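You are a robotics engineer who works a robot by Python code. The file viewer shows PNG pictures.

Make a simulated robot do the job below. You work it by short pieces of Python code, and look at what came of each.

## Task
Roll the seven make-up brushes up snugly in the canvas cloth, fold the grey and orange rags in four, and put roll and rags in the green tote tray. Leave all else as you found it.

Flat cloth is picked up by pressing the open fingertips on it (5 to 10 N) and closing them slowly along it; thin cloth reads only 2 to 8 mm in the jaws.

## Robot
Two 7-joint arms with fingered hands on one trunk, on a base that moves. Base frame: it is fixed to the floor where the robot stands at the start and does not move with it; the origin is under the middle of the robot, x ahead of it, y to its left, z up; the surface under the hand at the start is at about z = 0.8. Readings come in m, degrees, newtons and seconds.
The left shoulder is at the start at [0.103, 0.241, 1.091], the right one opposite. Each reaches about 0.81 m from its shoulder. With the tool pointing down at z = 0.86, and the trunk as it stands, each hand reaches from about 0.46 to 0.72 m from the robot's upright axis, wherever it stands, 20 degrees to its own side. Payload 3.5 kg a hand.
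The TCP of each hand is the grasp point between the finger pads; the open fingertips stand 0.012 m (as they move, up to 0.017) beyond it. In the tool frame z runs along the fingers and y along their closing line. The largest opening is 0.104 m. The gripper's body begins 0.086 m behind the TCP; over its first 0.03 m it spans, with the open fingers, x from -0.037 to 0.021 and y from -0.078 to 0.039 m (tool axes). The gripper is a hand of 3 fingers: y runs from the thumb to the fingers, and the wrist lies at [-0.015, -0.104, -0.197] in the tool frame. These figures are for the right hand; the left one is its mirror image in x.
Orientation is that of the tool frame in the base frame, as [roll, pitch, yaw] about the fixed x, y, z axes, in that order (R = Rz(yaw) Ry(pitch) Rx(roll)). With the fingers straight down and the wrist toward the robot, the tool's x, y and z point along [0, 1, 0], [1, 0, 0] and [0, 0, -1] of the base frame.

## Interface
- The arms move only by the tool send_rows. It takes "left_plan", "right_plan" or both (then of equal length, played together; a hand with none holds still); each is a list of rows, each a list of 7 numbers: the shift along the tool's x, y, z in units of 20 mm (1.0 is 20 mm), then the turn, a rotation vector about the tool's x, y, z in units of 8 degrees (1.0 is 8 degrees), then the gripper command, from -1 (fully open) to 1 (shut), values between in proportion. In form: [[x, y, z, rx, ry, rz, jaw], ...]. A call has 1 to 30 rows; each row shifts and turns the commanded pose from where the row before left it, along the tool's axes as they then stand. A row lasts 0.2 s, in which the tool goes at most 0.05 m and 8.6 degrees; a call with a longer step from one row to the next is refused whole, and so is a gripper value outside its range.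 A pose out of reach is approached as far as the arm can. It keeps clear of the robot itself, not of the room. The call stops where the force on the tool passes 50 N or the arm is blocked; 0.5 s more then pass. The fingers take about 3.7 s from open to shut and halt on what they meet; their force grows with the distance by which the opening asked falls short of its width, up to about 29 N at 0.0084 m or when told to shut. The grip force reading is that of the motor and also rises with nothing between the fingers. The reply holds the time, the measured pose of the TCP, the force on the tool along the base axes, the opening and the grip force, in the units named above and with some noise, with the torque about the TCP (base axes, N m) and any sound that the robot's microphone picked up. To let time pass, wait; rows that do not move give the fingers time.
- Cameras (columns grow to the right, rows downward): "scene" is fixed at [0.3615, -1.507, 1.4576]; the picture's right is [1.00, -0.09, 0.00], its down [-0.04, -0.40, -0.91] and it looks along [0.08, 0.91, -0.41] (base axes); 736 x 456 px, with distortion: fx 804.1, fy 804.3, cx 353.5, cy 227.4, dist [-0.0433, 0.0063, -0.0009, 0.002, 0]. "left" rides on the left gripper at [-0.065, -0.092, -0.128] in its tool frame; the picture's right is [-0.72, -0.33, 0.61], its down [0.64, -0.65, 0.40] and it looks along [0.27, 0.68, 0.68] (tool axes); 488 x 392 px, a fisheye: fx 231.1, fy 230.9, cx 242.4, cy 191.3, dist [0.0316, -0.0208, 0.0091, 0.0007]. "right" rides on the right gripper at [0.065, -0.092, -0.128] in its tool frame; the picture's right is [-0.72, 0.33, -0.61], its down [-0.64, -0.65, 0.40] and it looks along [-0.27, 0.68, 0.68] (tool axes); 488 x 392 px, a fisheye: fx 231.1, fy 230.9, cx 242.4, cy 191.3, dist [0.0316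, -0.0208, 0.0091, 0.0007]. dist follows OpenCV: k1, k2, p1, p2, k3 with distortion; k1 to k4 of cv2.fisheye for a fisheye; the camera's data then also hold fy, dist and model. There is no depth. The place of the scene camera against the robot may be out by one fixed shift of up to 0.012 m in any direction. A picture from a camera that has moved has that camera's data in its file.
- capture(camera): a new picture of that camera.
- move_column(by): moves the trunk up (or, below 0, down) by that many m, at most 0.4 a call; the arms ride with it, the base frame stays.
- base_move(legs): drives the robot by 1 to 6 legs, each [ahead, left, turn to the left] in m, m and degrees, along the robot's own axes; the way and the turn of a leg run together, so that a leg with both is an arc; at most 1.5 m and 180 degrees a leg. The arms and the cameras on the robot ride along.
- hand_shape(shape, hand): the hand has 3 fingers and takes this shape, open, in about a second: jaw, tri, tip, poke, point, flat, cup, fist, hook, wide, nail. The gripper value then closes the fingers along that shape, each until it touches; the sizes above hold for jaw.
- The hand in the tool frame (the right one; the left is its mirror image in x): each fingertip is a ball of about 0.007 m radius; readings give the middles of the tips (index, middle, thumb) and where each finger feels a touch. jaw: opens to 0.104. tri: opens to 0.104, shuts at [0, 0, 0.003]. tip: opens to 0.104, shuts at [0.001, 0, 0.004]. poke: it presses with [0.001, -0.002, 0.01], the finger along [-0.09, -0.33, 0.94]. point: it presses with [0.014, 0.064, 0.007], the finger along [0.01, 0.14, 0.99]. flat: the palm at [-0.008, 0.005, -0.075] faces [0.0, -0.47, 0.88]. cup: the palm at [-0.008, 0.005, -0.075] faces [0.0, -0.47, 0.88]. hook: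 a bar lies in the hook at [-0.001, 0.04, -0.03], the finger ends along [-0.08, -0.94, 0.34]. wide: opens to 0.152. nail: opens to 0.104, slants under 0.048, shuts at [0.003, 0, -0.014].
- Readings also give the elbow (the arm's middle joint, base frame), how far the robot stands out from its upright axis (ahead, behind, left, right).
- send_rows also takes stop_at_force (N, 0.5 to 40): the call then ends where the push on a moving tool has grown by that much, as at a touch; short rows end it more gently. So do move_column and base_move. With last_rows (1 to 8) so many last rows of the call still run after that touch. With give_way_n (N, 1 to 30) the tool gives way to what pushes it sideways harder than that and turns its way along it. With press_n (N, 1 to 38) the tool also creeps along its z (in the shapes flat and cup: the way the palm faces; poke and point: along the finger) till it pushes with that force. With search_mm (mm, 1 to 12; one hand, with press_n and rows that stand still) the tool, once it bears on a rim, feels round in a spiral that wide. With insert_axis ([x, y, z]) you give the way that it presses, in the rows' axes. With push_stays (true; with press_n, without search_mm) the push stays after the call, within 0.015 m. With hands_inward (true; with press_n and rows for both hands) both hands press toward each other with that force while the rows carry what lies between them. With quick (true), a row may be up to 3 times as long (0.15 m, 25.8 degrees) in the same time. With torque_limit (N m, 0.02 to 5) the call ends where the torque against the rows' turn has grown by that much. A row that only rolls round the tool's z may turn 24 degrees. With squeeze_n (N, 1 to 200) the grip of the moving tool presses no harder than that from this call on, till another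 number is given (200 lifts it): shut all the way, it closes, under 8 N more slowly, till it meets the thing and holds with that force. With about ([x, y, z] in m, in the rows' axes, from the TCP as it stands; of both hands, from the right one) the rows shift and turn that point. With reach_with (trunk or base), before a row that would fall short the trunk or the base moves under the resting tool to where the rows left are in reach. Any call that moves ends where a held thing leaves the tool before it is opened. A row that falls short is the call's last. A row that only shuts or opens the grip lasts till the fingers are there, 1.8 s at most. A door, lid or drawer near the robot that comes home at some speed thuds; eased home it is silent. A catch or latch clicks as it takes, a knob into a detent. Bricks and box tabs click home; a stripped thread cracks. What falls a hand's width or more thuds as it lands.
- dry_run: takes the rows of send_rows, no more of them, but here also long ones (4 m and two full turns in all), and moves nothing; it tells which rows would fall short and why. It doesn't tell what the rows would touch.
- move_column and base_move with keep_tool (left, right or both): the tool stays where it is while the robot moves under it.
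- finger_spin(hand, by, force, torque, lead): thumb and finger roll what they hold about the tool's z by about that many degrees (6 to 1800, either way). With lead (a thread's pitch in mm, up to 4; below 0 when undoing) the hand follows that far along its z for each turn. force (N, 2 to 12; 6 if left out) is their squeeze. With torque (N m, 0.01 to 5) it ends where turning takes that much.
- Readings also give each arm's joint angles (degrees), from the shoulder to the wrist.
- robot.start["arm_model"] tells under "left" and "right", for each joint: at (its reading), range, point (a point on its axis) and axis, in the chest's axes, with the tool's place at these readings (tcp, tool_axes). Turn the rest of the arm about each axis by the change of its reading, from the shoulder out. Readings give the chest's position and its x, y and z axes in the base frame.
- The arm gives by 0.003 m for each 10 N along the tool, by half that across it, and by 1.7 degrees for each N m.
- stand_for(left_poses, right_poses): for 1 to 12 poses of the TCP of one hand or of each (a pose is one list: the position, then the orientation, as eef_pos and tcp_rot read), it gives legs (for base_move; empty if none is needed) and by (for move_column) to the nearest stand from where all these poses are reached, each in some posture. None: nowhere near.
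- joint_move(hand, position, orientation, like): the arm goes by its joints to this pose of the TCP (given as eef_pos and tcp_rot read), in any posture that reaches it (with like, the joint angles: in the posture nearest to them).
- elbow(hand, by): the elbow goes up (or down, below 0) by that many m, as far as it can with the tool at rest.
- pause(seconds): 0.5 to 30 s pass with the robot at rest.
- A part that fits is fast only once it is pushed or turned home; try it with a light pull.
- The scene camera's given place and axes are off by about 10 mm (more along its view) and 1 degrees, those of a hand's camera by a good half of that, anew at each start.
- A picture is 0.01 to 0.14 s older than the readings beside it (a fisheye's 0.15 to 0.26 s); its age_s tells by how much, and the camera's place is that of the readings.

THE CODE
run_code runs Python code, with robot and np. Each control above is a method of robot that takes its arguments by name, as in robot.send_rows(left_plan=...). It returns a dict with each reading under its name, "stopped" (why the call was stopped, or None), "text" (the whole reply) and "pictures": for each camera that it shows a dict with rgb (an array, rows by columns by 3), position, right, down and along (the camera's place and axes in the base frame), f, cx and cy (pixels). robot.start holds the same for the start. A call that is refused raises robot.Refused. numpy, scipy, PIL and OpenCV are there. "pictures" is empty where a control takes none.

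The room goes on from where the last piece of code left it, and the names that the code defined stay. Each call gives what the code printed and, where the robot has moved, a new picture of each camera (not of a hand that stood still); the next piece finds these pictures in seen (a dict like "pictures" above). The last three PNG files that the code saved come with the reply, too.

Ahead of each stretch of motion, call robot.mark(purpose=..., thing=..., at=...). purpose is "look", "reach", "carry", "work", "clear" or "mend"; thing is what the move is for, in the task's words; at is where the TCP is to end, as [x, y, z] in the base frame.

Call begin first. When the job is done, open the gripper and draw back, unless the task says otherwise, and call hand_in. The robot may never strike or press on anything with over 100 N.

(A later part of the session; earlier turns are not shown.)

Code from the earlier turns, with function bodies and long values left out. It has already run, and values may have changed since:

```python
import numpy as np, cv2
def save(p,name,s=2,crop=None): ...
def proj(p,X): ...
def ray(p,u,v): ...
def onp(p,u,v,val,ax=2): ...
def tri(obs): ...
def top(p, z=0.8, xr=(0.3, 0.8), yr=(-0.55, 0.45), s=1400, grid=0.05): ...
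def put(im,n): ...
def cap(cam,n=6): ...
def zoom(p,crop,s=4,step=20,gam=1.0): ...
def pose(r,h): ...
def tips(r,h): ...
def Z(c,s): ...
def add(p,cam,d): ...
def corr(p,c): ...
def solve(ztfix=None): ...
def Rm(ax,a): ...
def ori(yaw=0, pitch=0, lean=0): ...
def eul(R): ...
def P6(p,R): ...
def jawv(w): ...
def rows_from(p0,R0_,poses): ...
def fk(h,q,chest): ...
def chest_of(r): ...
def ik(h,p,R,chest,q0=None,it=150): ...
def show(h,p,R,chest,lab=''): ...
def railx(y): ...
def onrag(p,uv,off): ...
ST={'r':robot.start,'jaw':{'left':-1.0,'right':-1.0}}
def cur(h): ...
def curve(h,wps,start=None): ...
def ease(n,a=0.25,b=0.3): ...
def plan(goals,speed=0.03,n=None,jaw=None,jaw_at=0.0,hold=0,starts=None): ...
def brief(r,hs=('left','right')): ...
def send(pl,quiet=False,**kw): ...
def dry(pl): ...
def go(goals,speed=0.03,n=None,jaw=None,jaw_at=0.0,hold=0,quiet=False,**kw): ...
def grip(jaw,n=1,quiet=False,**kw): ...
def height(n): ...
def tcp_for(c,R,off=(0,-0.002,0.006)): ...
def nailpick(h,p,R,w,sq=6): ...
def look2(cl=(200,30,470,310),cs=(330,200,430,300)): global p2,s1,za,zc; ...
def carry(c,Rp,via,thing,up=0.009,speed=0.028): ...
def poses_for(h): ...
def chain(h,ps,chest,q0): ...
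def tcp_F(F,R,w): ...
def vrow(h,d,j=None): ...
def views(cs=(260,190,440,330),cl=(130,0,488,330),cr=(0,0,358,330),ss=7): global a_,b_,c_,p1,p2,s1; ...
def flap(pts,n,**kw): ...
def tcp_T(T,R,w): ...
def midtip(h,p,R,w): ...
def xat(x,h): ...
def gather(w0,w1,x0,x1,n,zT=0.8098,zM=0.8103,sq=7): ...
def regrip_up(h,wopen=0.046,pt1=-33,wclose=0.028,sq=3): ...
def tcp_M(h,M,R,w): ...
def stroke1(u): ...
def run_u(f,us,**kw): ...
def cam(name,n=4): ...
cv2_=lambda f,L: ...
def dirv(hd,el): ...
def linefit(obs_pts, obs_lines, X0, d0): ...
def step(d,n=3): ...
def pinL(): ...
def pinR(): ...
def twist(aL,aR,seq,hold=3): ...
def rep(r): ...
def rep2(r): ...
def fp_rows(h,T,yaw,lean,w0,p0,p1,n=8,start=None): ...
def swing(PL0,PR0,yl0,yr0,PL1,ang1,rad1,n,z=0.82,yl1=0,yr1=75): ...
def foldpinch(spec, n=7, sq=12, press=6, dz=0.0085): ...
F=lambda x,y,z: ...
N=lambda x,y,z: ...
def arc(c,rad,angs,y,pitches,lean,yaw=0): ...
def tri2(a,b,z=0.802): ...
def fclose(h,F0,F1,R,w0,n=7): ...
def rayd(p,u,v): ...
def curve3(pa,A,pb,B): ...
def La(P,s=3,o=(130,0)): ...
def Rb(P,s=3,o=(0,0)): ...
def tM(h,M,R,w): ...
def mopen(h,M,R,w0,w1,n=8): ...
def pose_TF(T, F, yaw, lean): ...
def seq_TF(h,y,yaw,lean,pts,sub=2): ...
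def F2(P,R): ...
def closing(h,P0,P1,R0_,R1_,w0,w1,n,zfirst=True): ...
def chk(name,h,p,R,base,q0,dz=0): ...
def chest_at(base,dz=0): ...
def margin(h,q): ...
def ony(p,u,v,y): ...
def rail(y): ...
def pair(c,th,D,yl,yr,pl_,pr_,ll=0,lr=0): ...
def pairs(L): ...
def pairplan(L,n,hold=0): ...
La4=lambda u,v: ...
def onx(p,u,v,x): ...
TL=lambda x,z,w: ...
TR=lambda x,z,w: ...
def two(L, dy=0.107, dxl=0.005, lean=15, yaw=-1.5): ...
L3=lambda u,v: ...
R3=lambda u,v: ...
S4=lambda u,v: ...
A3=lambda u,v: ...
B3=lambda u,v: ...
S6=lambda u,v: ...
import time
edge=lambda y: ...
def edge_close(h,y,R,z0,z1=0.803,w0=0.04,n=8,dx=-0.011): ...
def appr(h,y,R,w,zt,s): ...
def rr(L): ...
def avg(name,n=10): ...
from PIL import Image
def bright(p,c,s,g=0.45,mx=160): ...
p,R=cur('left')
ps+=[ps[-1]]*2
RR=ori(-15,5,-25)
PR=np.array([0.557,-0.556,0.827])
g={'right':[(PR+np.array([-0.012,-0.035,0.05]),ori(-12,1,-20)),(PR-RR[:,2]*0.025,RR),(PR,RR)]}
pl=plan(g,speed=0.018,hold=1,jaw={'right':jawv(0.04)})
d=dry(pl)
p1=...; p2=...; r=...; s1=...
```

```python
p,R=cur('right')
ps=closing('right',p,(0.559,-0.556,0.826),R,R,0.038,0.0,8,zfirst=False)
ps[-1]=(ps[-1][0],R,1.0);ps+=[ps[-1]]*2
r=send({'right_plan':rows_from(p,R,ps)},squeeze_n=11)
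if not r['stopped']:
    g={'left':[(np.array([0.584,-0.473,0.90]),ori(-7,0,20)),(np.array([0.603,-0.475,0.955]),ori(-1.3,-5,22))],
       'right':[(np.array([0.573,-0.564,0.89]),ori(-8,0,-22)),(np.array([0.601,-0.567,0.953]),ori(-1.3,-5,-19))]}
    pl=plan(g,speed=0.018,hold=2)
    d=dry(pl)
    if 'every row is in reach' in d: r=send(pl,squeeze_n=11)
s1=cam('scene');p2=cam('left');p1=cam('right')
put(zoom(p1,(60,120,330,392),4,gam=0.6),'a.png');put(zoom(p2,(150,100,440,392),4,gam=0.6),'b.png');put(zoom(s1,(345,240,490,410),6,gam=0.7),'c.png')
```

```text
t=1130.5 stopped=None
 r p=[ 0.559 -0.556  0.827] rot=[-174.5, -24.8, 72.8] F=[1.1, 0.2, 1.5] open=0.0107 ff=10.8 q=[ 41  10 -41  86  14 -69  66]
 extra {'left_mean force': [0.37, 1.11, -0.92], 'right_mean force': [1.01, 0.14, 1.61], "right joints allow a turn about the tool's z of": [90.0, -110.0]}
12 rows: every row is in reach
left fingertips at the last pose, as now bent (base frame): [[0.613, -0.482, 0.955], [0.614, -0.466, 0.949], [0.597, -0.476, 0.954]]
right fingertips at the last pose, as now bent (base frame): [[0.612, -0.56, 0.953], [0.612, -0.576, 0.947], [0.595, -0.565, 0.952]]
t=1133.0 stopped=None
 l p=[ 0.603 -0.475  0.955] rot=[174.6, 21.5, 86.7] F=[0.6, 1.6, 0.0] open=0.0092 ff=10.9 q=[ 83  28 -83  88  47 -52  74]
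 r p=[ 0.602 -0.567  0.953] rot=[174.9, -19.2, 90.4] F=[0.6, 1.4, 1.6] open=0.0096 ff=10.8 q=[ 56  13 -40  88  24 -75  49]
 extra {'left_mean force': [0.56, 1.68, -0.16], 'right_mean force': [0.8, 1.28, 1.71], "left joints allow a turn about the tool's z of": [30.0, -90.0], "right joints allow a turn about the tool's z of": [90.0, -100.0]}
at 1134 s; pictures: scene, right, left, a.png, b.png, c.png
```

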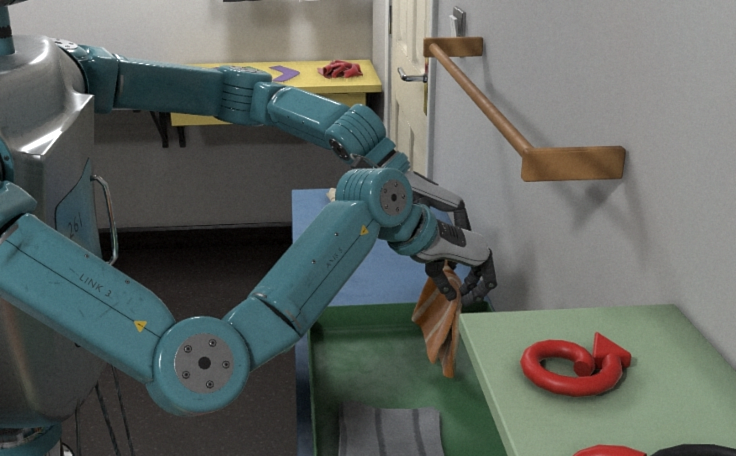

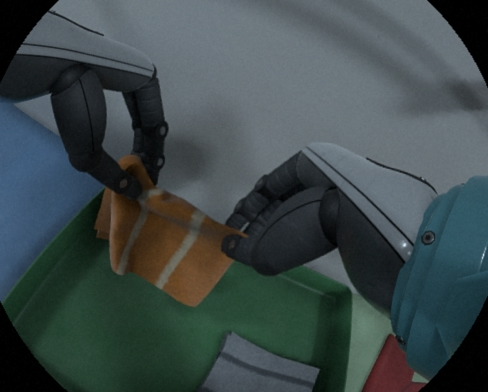

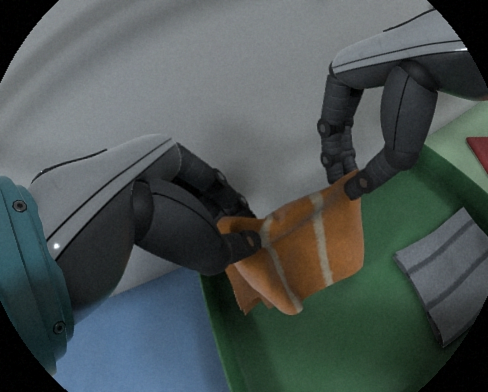

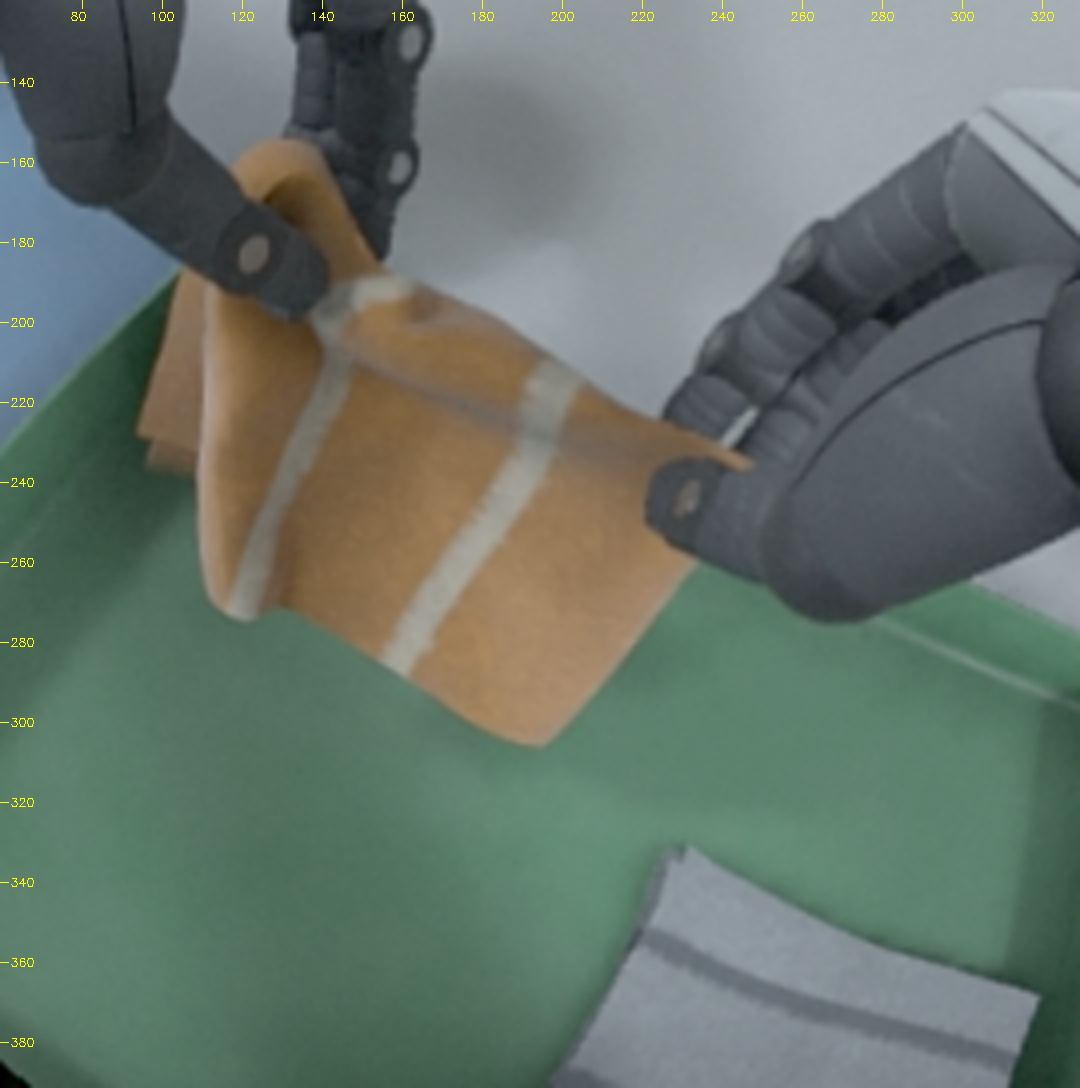

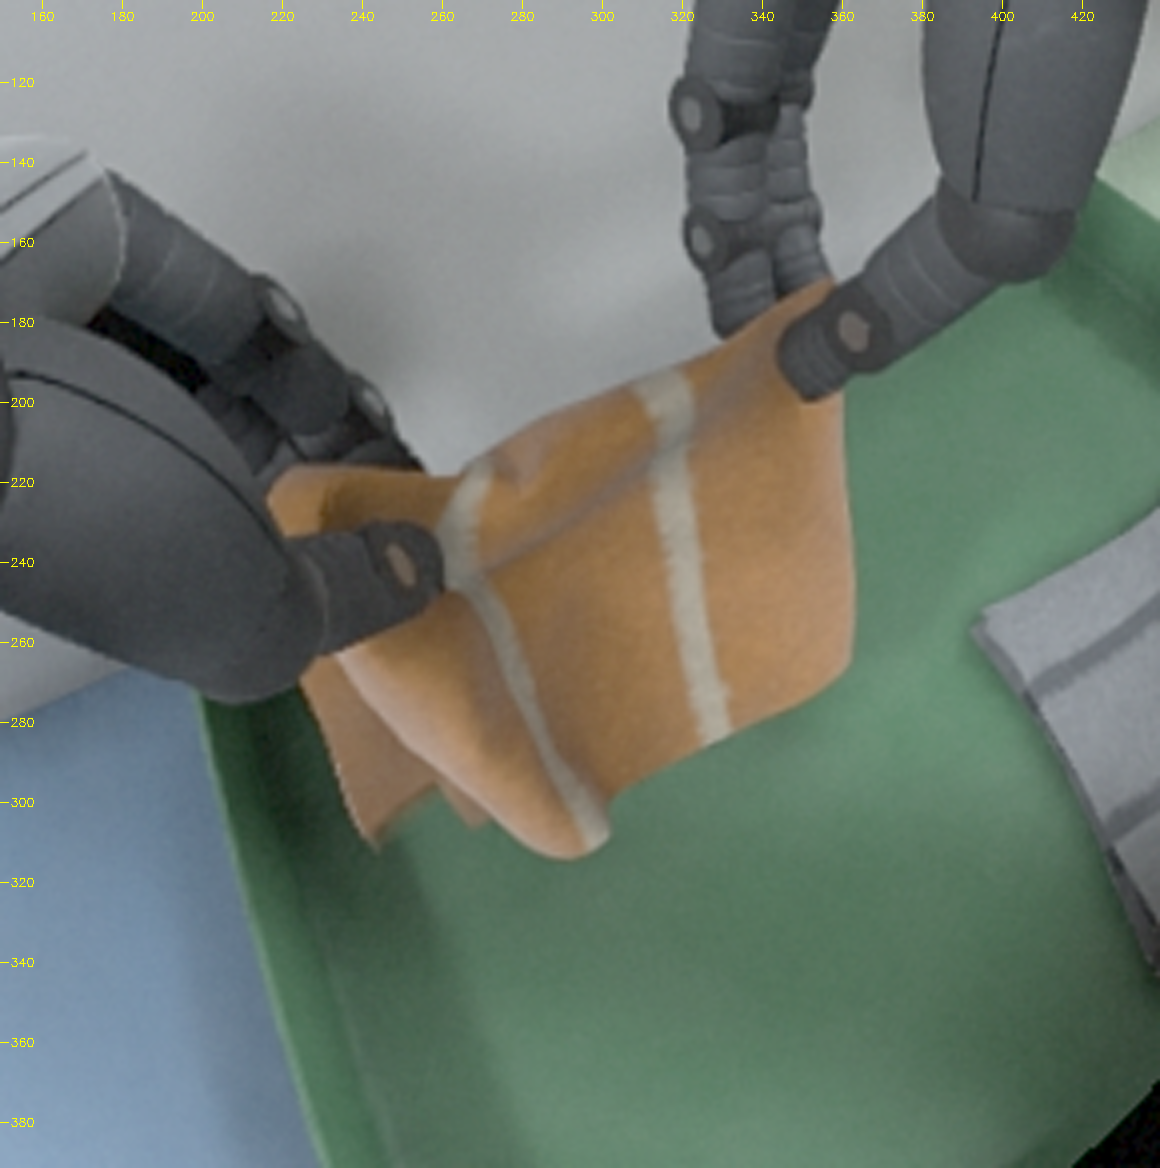

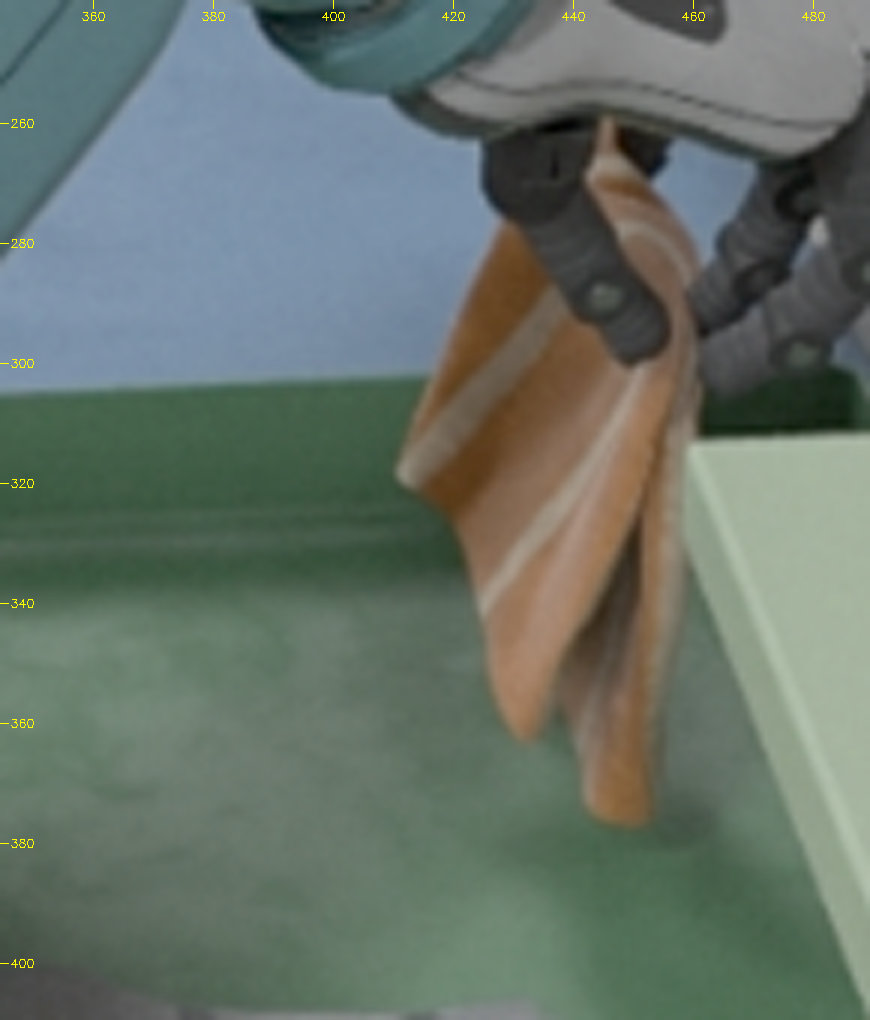

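```python
def pr(L,yl=-0.478,yr=-0.570): return {'left':[(np.array([x+0.001,yl,z+0.002]),ori(-1.3,p,21)) for x,z,p in L],'right':[(np.array([x-0.001,yr,z]),ori(-1.3,p,-19)) for x,z,p in L]}
g=pr([(0.53,0.982,2),(0.44,0.988,8),(0.380,0.970,12),(0.389,0.934,14),(0.437,0.905,18),(0.486,0.870,20),(0.525,0.846,20),(0.546,0.823,18)])
pl=plan(g,speed=0.021,hold=1)
d=dry(pl)
if 'every row is in reach' in d:
    r=send(pl,squeeze_n=11)
    s1=cam('scene');p2=cam('left');p1=cam('right')
    put(zoom(p1,(40,120,330,392),4,gam=0.6),'a.png');put(zoom(p2,(150,100,440,392),4,gam=0.6),'b.png');put(zoom(s1,(305,280,470,420),6,gam=0.7),'c.png')
```

```text
30 rows: every row is in reach
left fingertips at the last pose, as now bent (base frame): [[0.556, -0.485, 0.821], [0.554, -0.469, 0.815], [0.541, -0.479, 0.826]]
right fingertips at the last pose, as now bent (base frame): [[0.554, -0.564, 0.819], [0.552, -0.58, 0.814], [0.538, -0.569, 0.825]]
t=1139.9 stopped=None
 l p=[ 0.546 -0.478  0.825] rot=[-160.6, 20.3, 95.4] F=[0.4, 0.4, -1.3] open=0.0081 ff=10.8 q=[ 74  22 -85  72  66 -54  62]
 r p=[ 0.544 -0.57   0.824] rot=[-161.1, -17.7, 83.0] F=[0.1, 0.0, -0.2] open=0.0096 ff=11.2 q=[ 55  15 -51  75  41 -73  52]
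 extra {"left joints allow a turn about the tool's z of": [70.0, -60.0], "right joints allow a turn about the tool's z of": [70.0, -70.0]}
at 1140 s; pictures: scene, right, left, a.png, b.png, c.png
```

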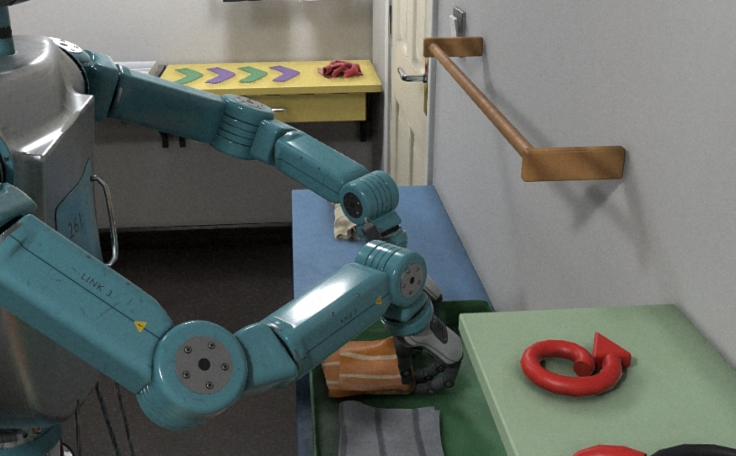

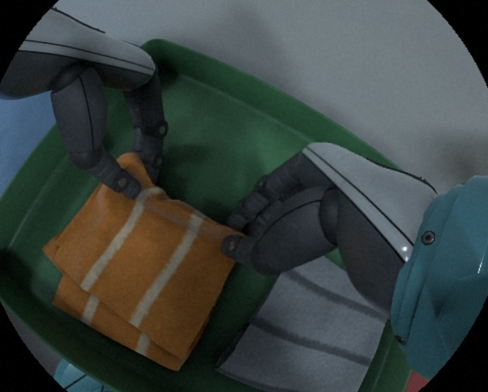

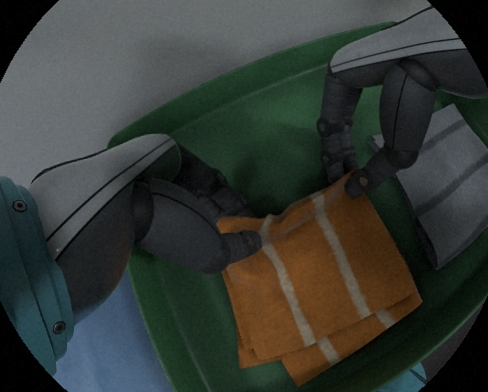

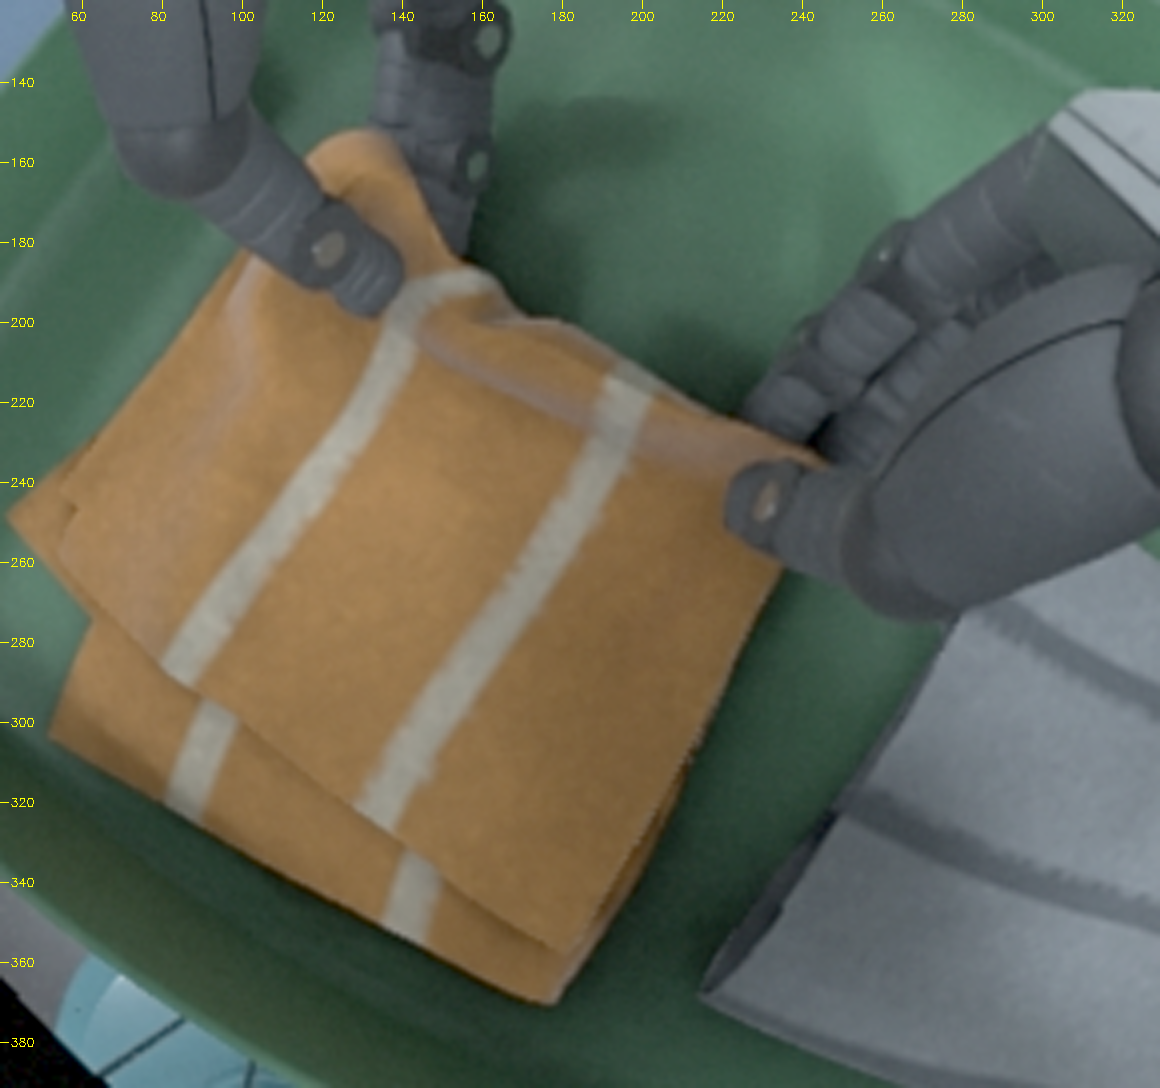

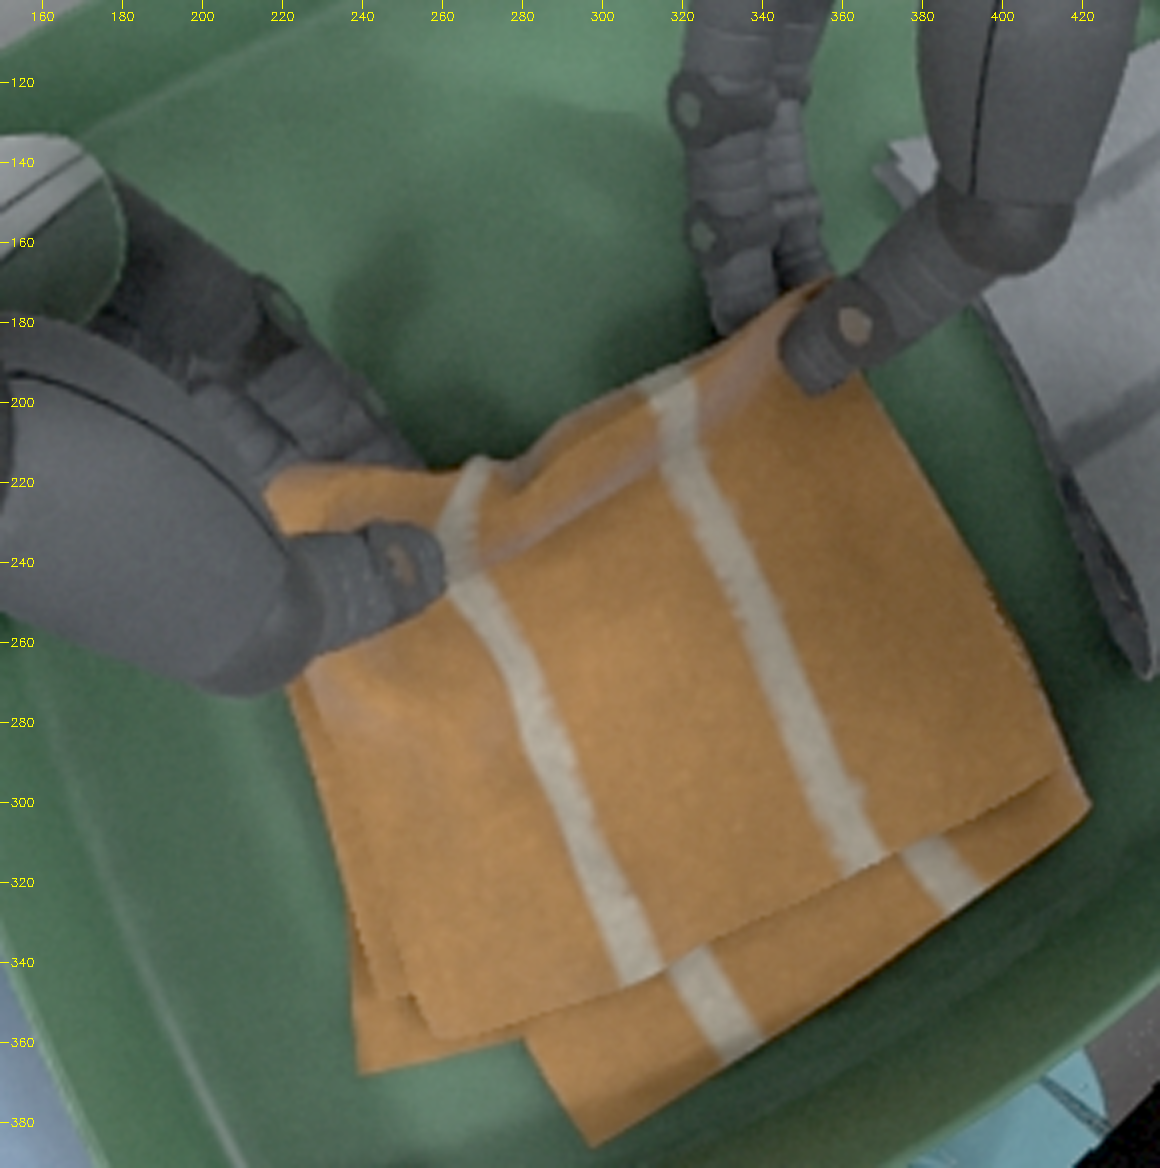

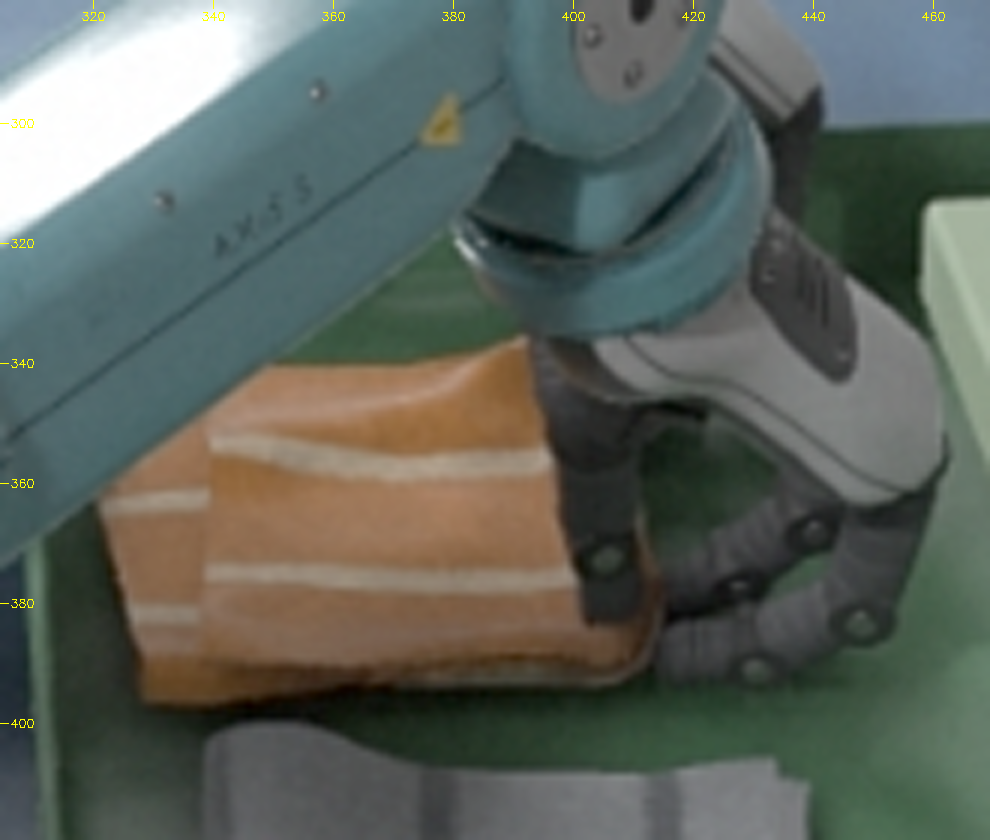

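```python
pl={}
for h,s in (('left',1),('right',-1)):
    p,R=cur(h);ps=[]
    for i in range(1,7): ps.append((p+np.array([0.008*i/6,0,0.005*i/6]),R,jawv(0.010+0.028*i/6)))
    q=ps[-1][0]
    for u in ease(8): ps.append((q+np.array([0.010*np.sin(np.pi*u)-0.015*u*u,s*0.025*u*u,0.085*u]),ori(-1.3,18-16*u,s*(20-8*u)),jawv(0.038)))
    pl[h+'_plan']=rows_from(p,R,ps)
d=dry(pl)
if 'every row is in reach' in d:
    robot.mark(purpose='clear',thing='orange rag',at=[0.54,-0.453,0.915])
    r=send(pl,squeeze_n=11)
    s1=cam('scene');p2=cam('left');p1=cam('right')
    put(zoom(p1,(40,120,330,392),4,gam=0.6),'a.png');put(zoom(p2,(150,100,488,392),3,gam=0.6),'b.png');put(zoom(s1,(305,280,470,456),6,gam=0.7),'c.png')
```

```text
14 rows: every row is in reach
left fingertips at the last pose, as now bent (base frame): [[0.548, -0.46, 0.913], [0.549, -0.444, 0.91], [0.533, -0.454, 0.914]]
right fingertips at the last pose, as now bent (base frame): [[0.548, -0.589, 0.911], [0.547, -0.606, 0.908], [0.531, -0.594, 0.912]]
t=1143.2 stopped=None
 l p=[ 0.54  -0.453  0.915] rot=[-177.9, 11.8, 89.5] F=[0.4, 0.9, -0.3] open=0.0363 ff=0.0 q=[ 84  31 -89  98  47 -65  79]
 r p=[ 0.537 -0.595  0.913] rot=[-178.1, -12.3, 87.7] F=[0.8, -0.1, 0.5] open=0.0355 ff=0.1 q=[ 57  24 -53 100  30 -82  61]
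 extra {"left joints allow a turn about the tool's z of": [120.0, -110.0], "right joints allow a turn about the tool's z of": [110.0, -120.0]}
at 1143 s; pictures: scene, right, left, a.png, b.png, c.png
```

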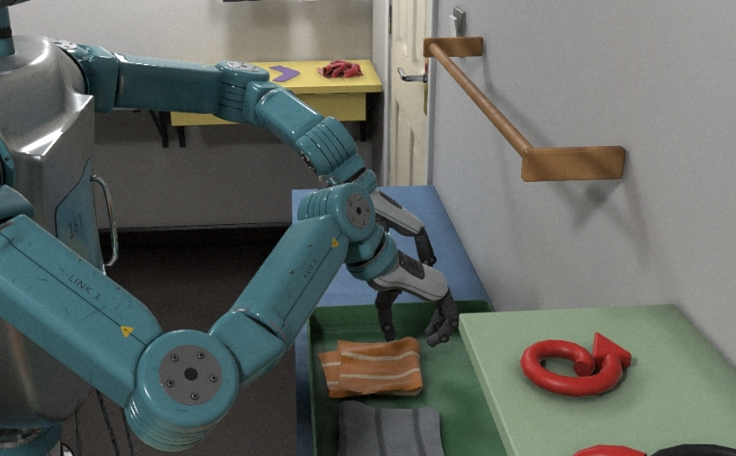

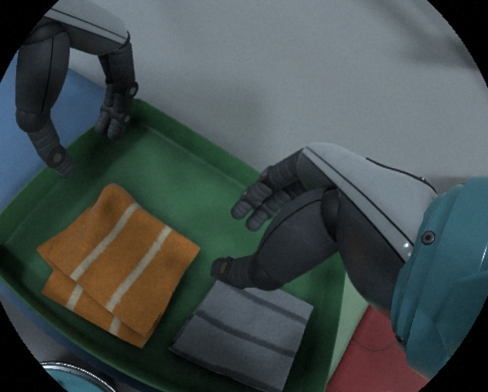

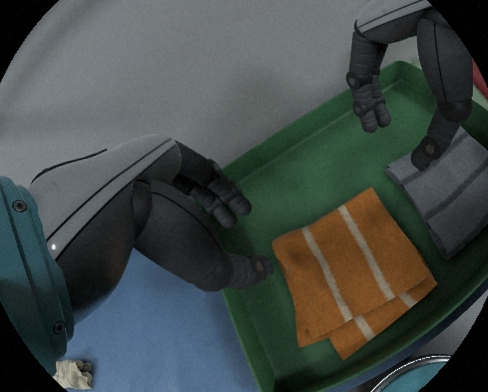

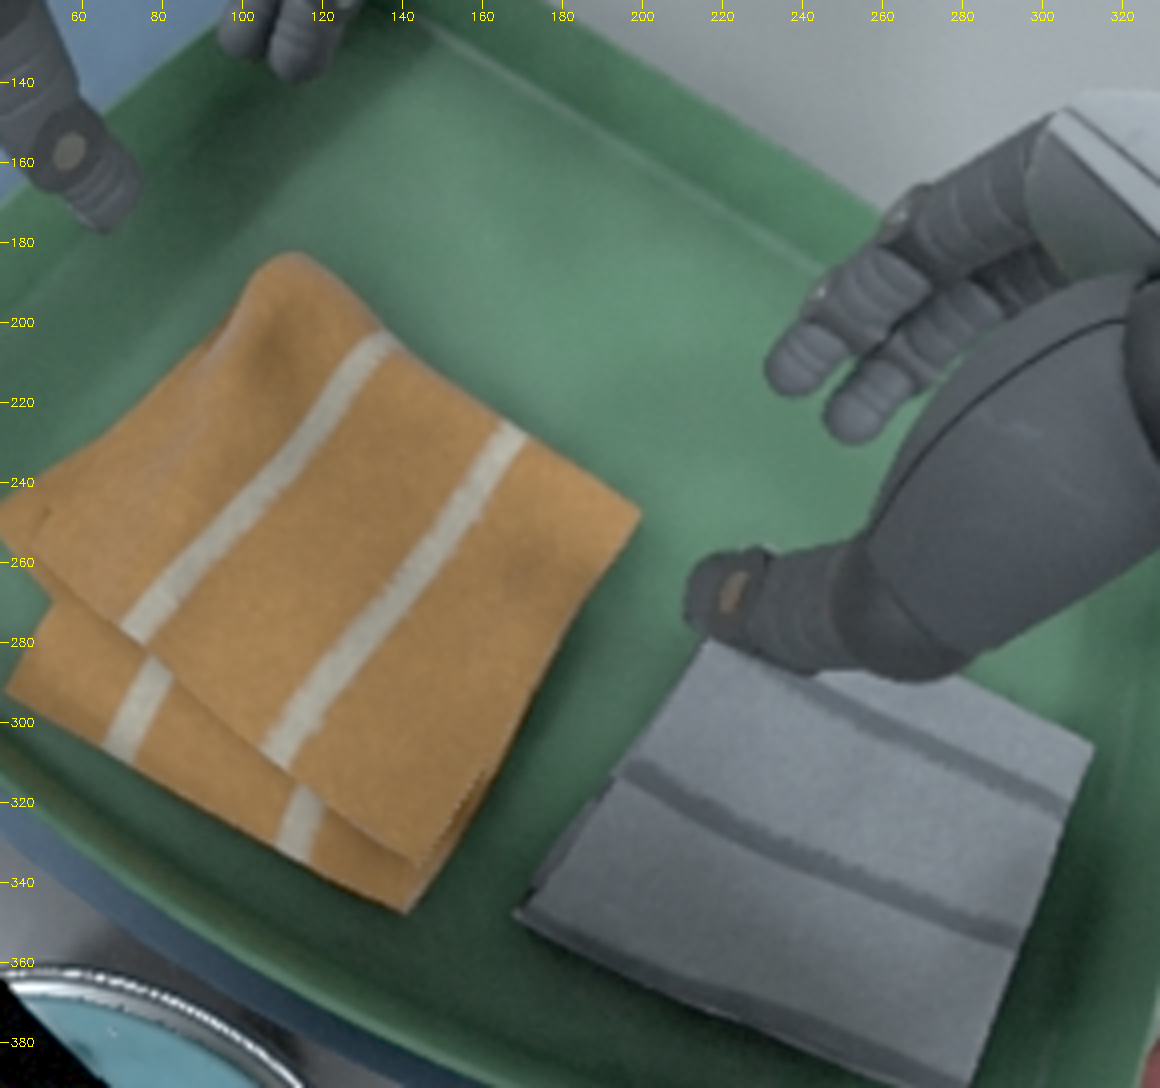

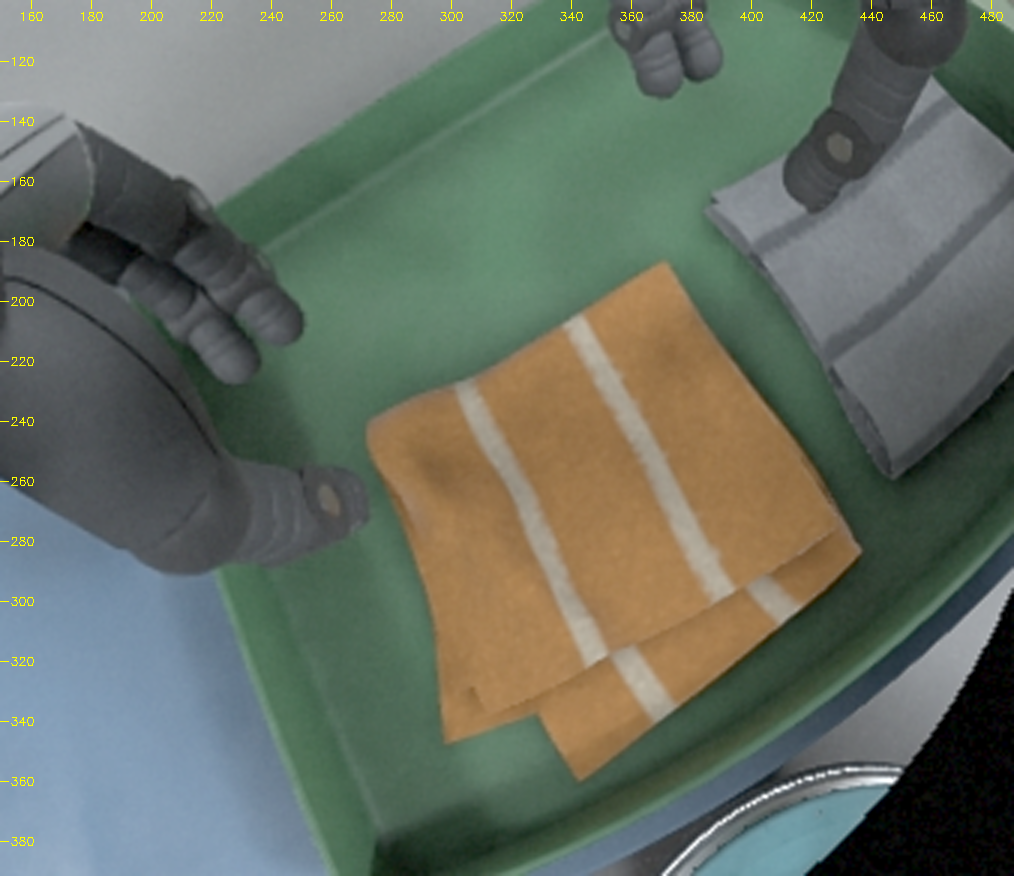

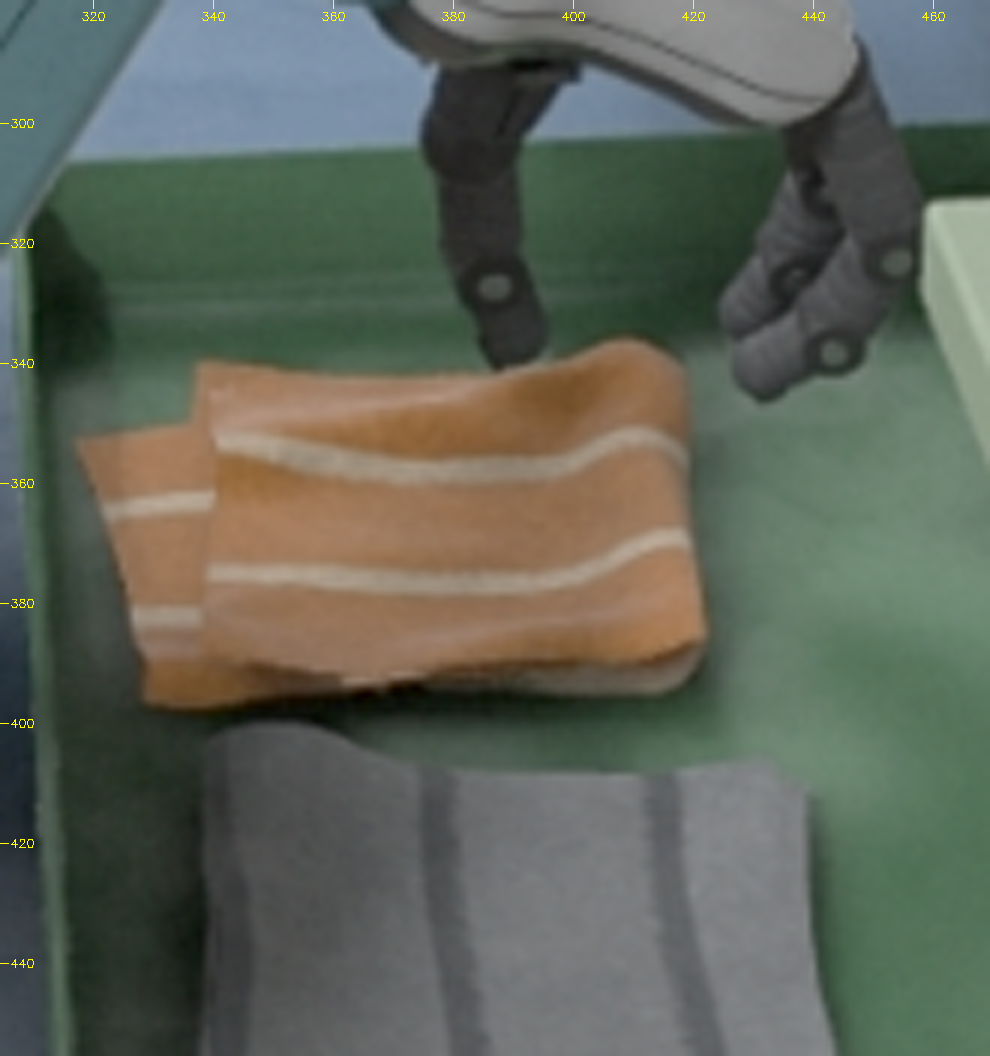

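```python
for n_,obs in [('4 L',[(p2,298,347),(p1,38,249)]),('1 L',[(p2,311,336),(p1,48,255)]),('3 L',[(p2,343,359),(p1,41,292)]),('B R',[(p2,436,283),(p1,141,348)]),('A R',[(p2,427,276),(p1,143,335)]),('crease R',[(p2,371,187),(p1,200,248)]),('crease L',[(p2,273,241),(p1,113,183)])]:
    print(n_,tri(obs))
Image.fromarray(top(p1,0.812,(0.39,0.71),(-0.80,-0.37),2400,0.02)).save('a.png')
print(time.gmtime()[3:5])
```

```text
4 L (array([ 0.457, -0.424,  0.798]), [array([-0. ,  0.2]), array([ 0.2, -0.1])])
1 L (array([ 0.46 , -0.443,  0.809]), [array([0.5, 1.2]), array([ 0.8, -1. ])])
3 L (array([ 0.423, -0.46 ,  0.811]), [array([0.5, 1.2]), array([ 0.8, -0.9])])
B R (array([ 0.431, -0.576,  0.809]), [array([1.1, 1.8]), array([ 1.1, -1.8])])
A R (array([ 0.443, -0.572,  0.81 ]), [array([0.6, 1.3]), array([ 0.9, -1.1])])
crease R (array([ 0.56 , -0.586,  0.815]), [array([0.3, 0.8]), array([ 0.6, -0.6])])
crease L (array([ 0.57 , -0.457,  0.823]), [array([0.2, 0.7]), array([ 0.5, -0.5])])
(1, 21)
at 1143 s; pictures: a.png
```

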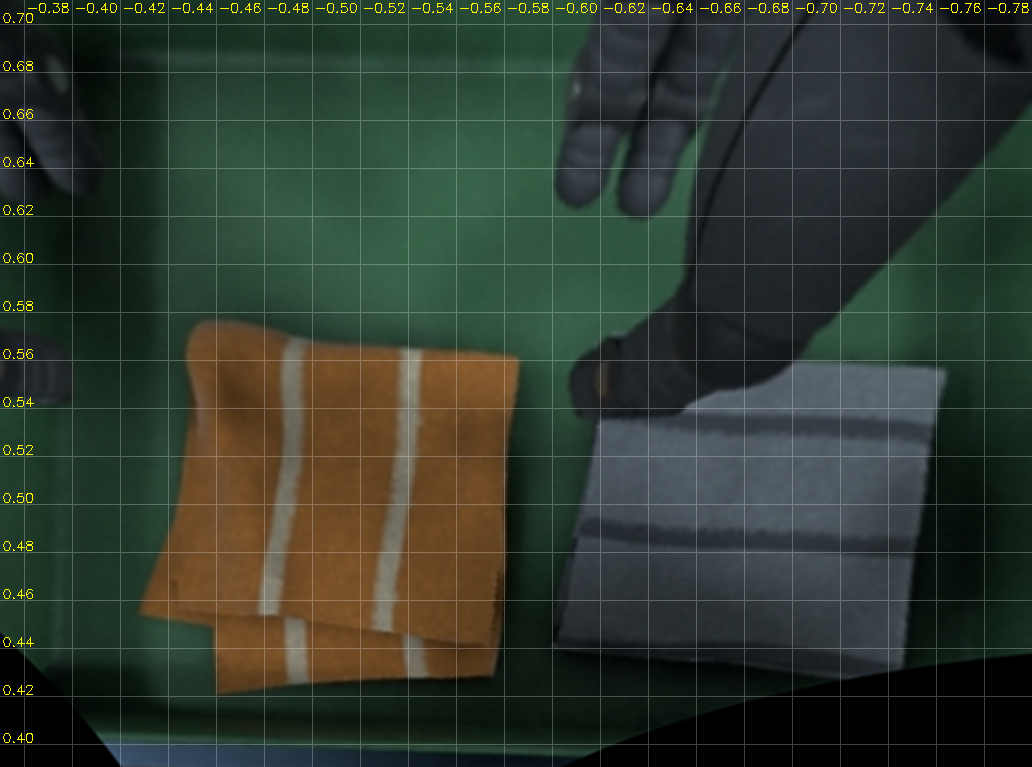

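```python
robot.mark(purpose='reach',thing='brush roll',at=[0.515,0.1,0.814])
r=robot.base_move(legs=[[-0.012,0.565,0]]);ST['r']={**ST['r'],**r};print(r['stopped'],r['text'][:900])
s1=cam('scene');p2=cam('left');p1=cam('right')
put(zoom(p1,(0,100,330,392),3,gam=0.6),'a.png');put(zoom(p2,(150,60,488,392),3,gam=0.6),'b.png');put(zoom(s1,(300,150,400,260),9,gam=0.7),'c.png')
```

```text
None time: 1146.6
left_eef_pos: [0.5263, 0.1253, 0.9148]
left_tcp_rot: [-177.9, 11.8, 89.5]
left_force: [0.3, 1.4, -0.2]
left_torque: [-0.21, 0.02, -0.11]
left_opening: 0.0363
left_finger_force: 0.1
left_shape: jaw
left_fingertips: [[-0.0062, 0.0254, 0.0042], [0.0113, 0.0268, 0.0041], [-0.0002, -0.0279, 0.0027]]
left_joint angles: [84.0, 30.6, -88.7, 98.2, 46.9, -64.6, 79.2]
left_elbow: [0.299, 0.429, 1.134]
right_eef_pos: [0.5246, -0.0163, 0.9133]
right_tcp_rot: [-178.0, -12.3, 87.8]
right_force: [0.4, 0.3, 1.7]
right_torque: [-0.15, 0.17, 0.03]
right_opening: 0.0355
right_finger_force: 0.0
right_shape: jaw
right_fingertips: [[0.0059, 0.0258, 0.0038], [-0.0107, 0.0256, 0.0038], [-0.0008, -0.027, 0.0022]]
right_joint angles: [57.0, 23.8, -52.9, 100.1, 30.3, -82.4, 60.7]
right_elbow: [0.262, -0.282, 1.025]
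trunk travel left (down, up): [-0.294, 0.46]
robot x, y, heading: [-0.032, 0.0548, 0.5]
at 1147 s; pictures: scene, right, left, a.png, b.png, c.png
```

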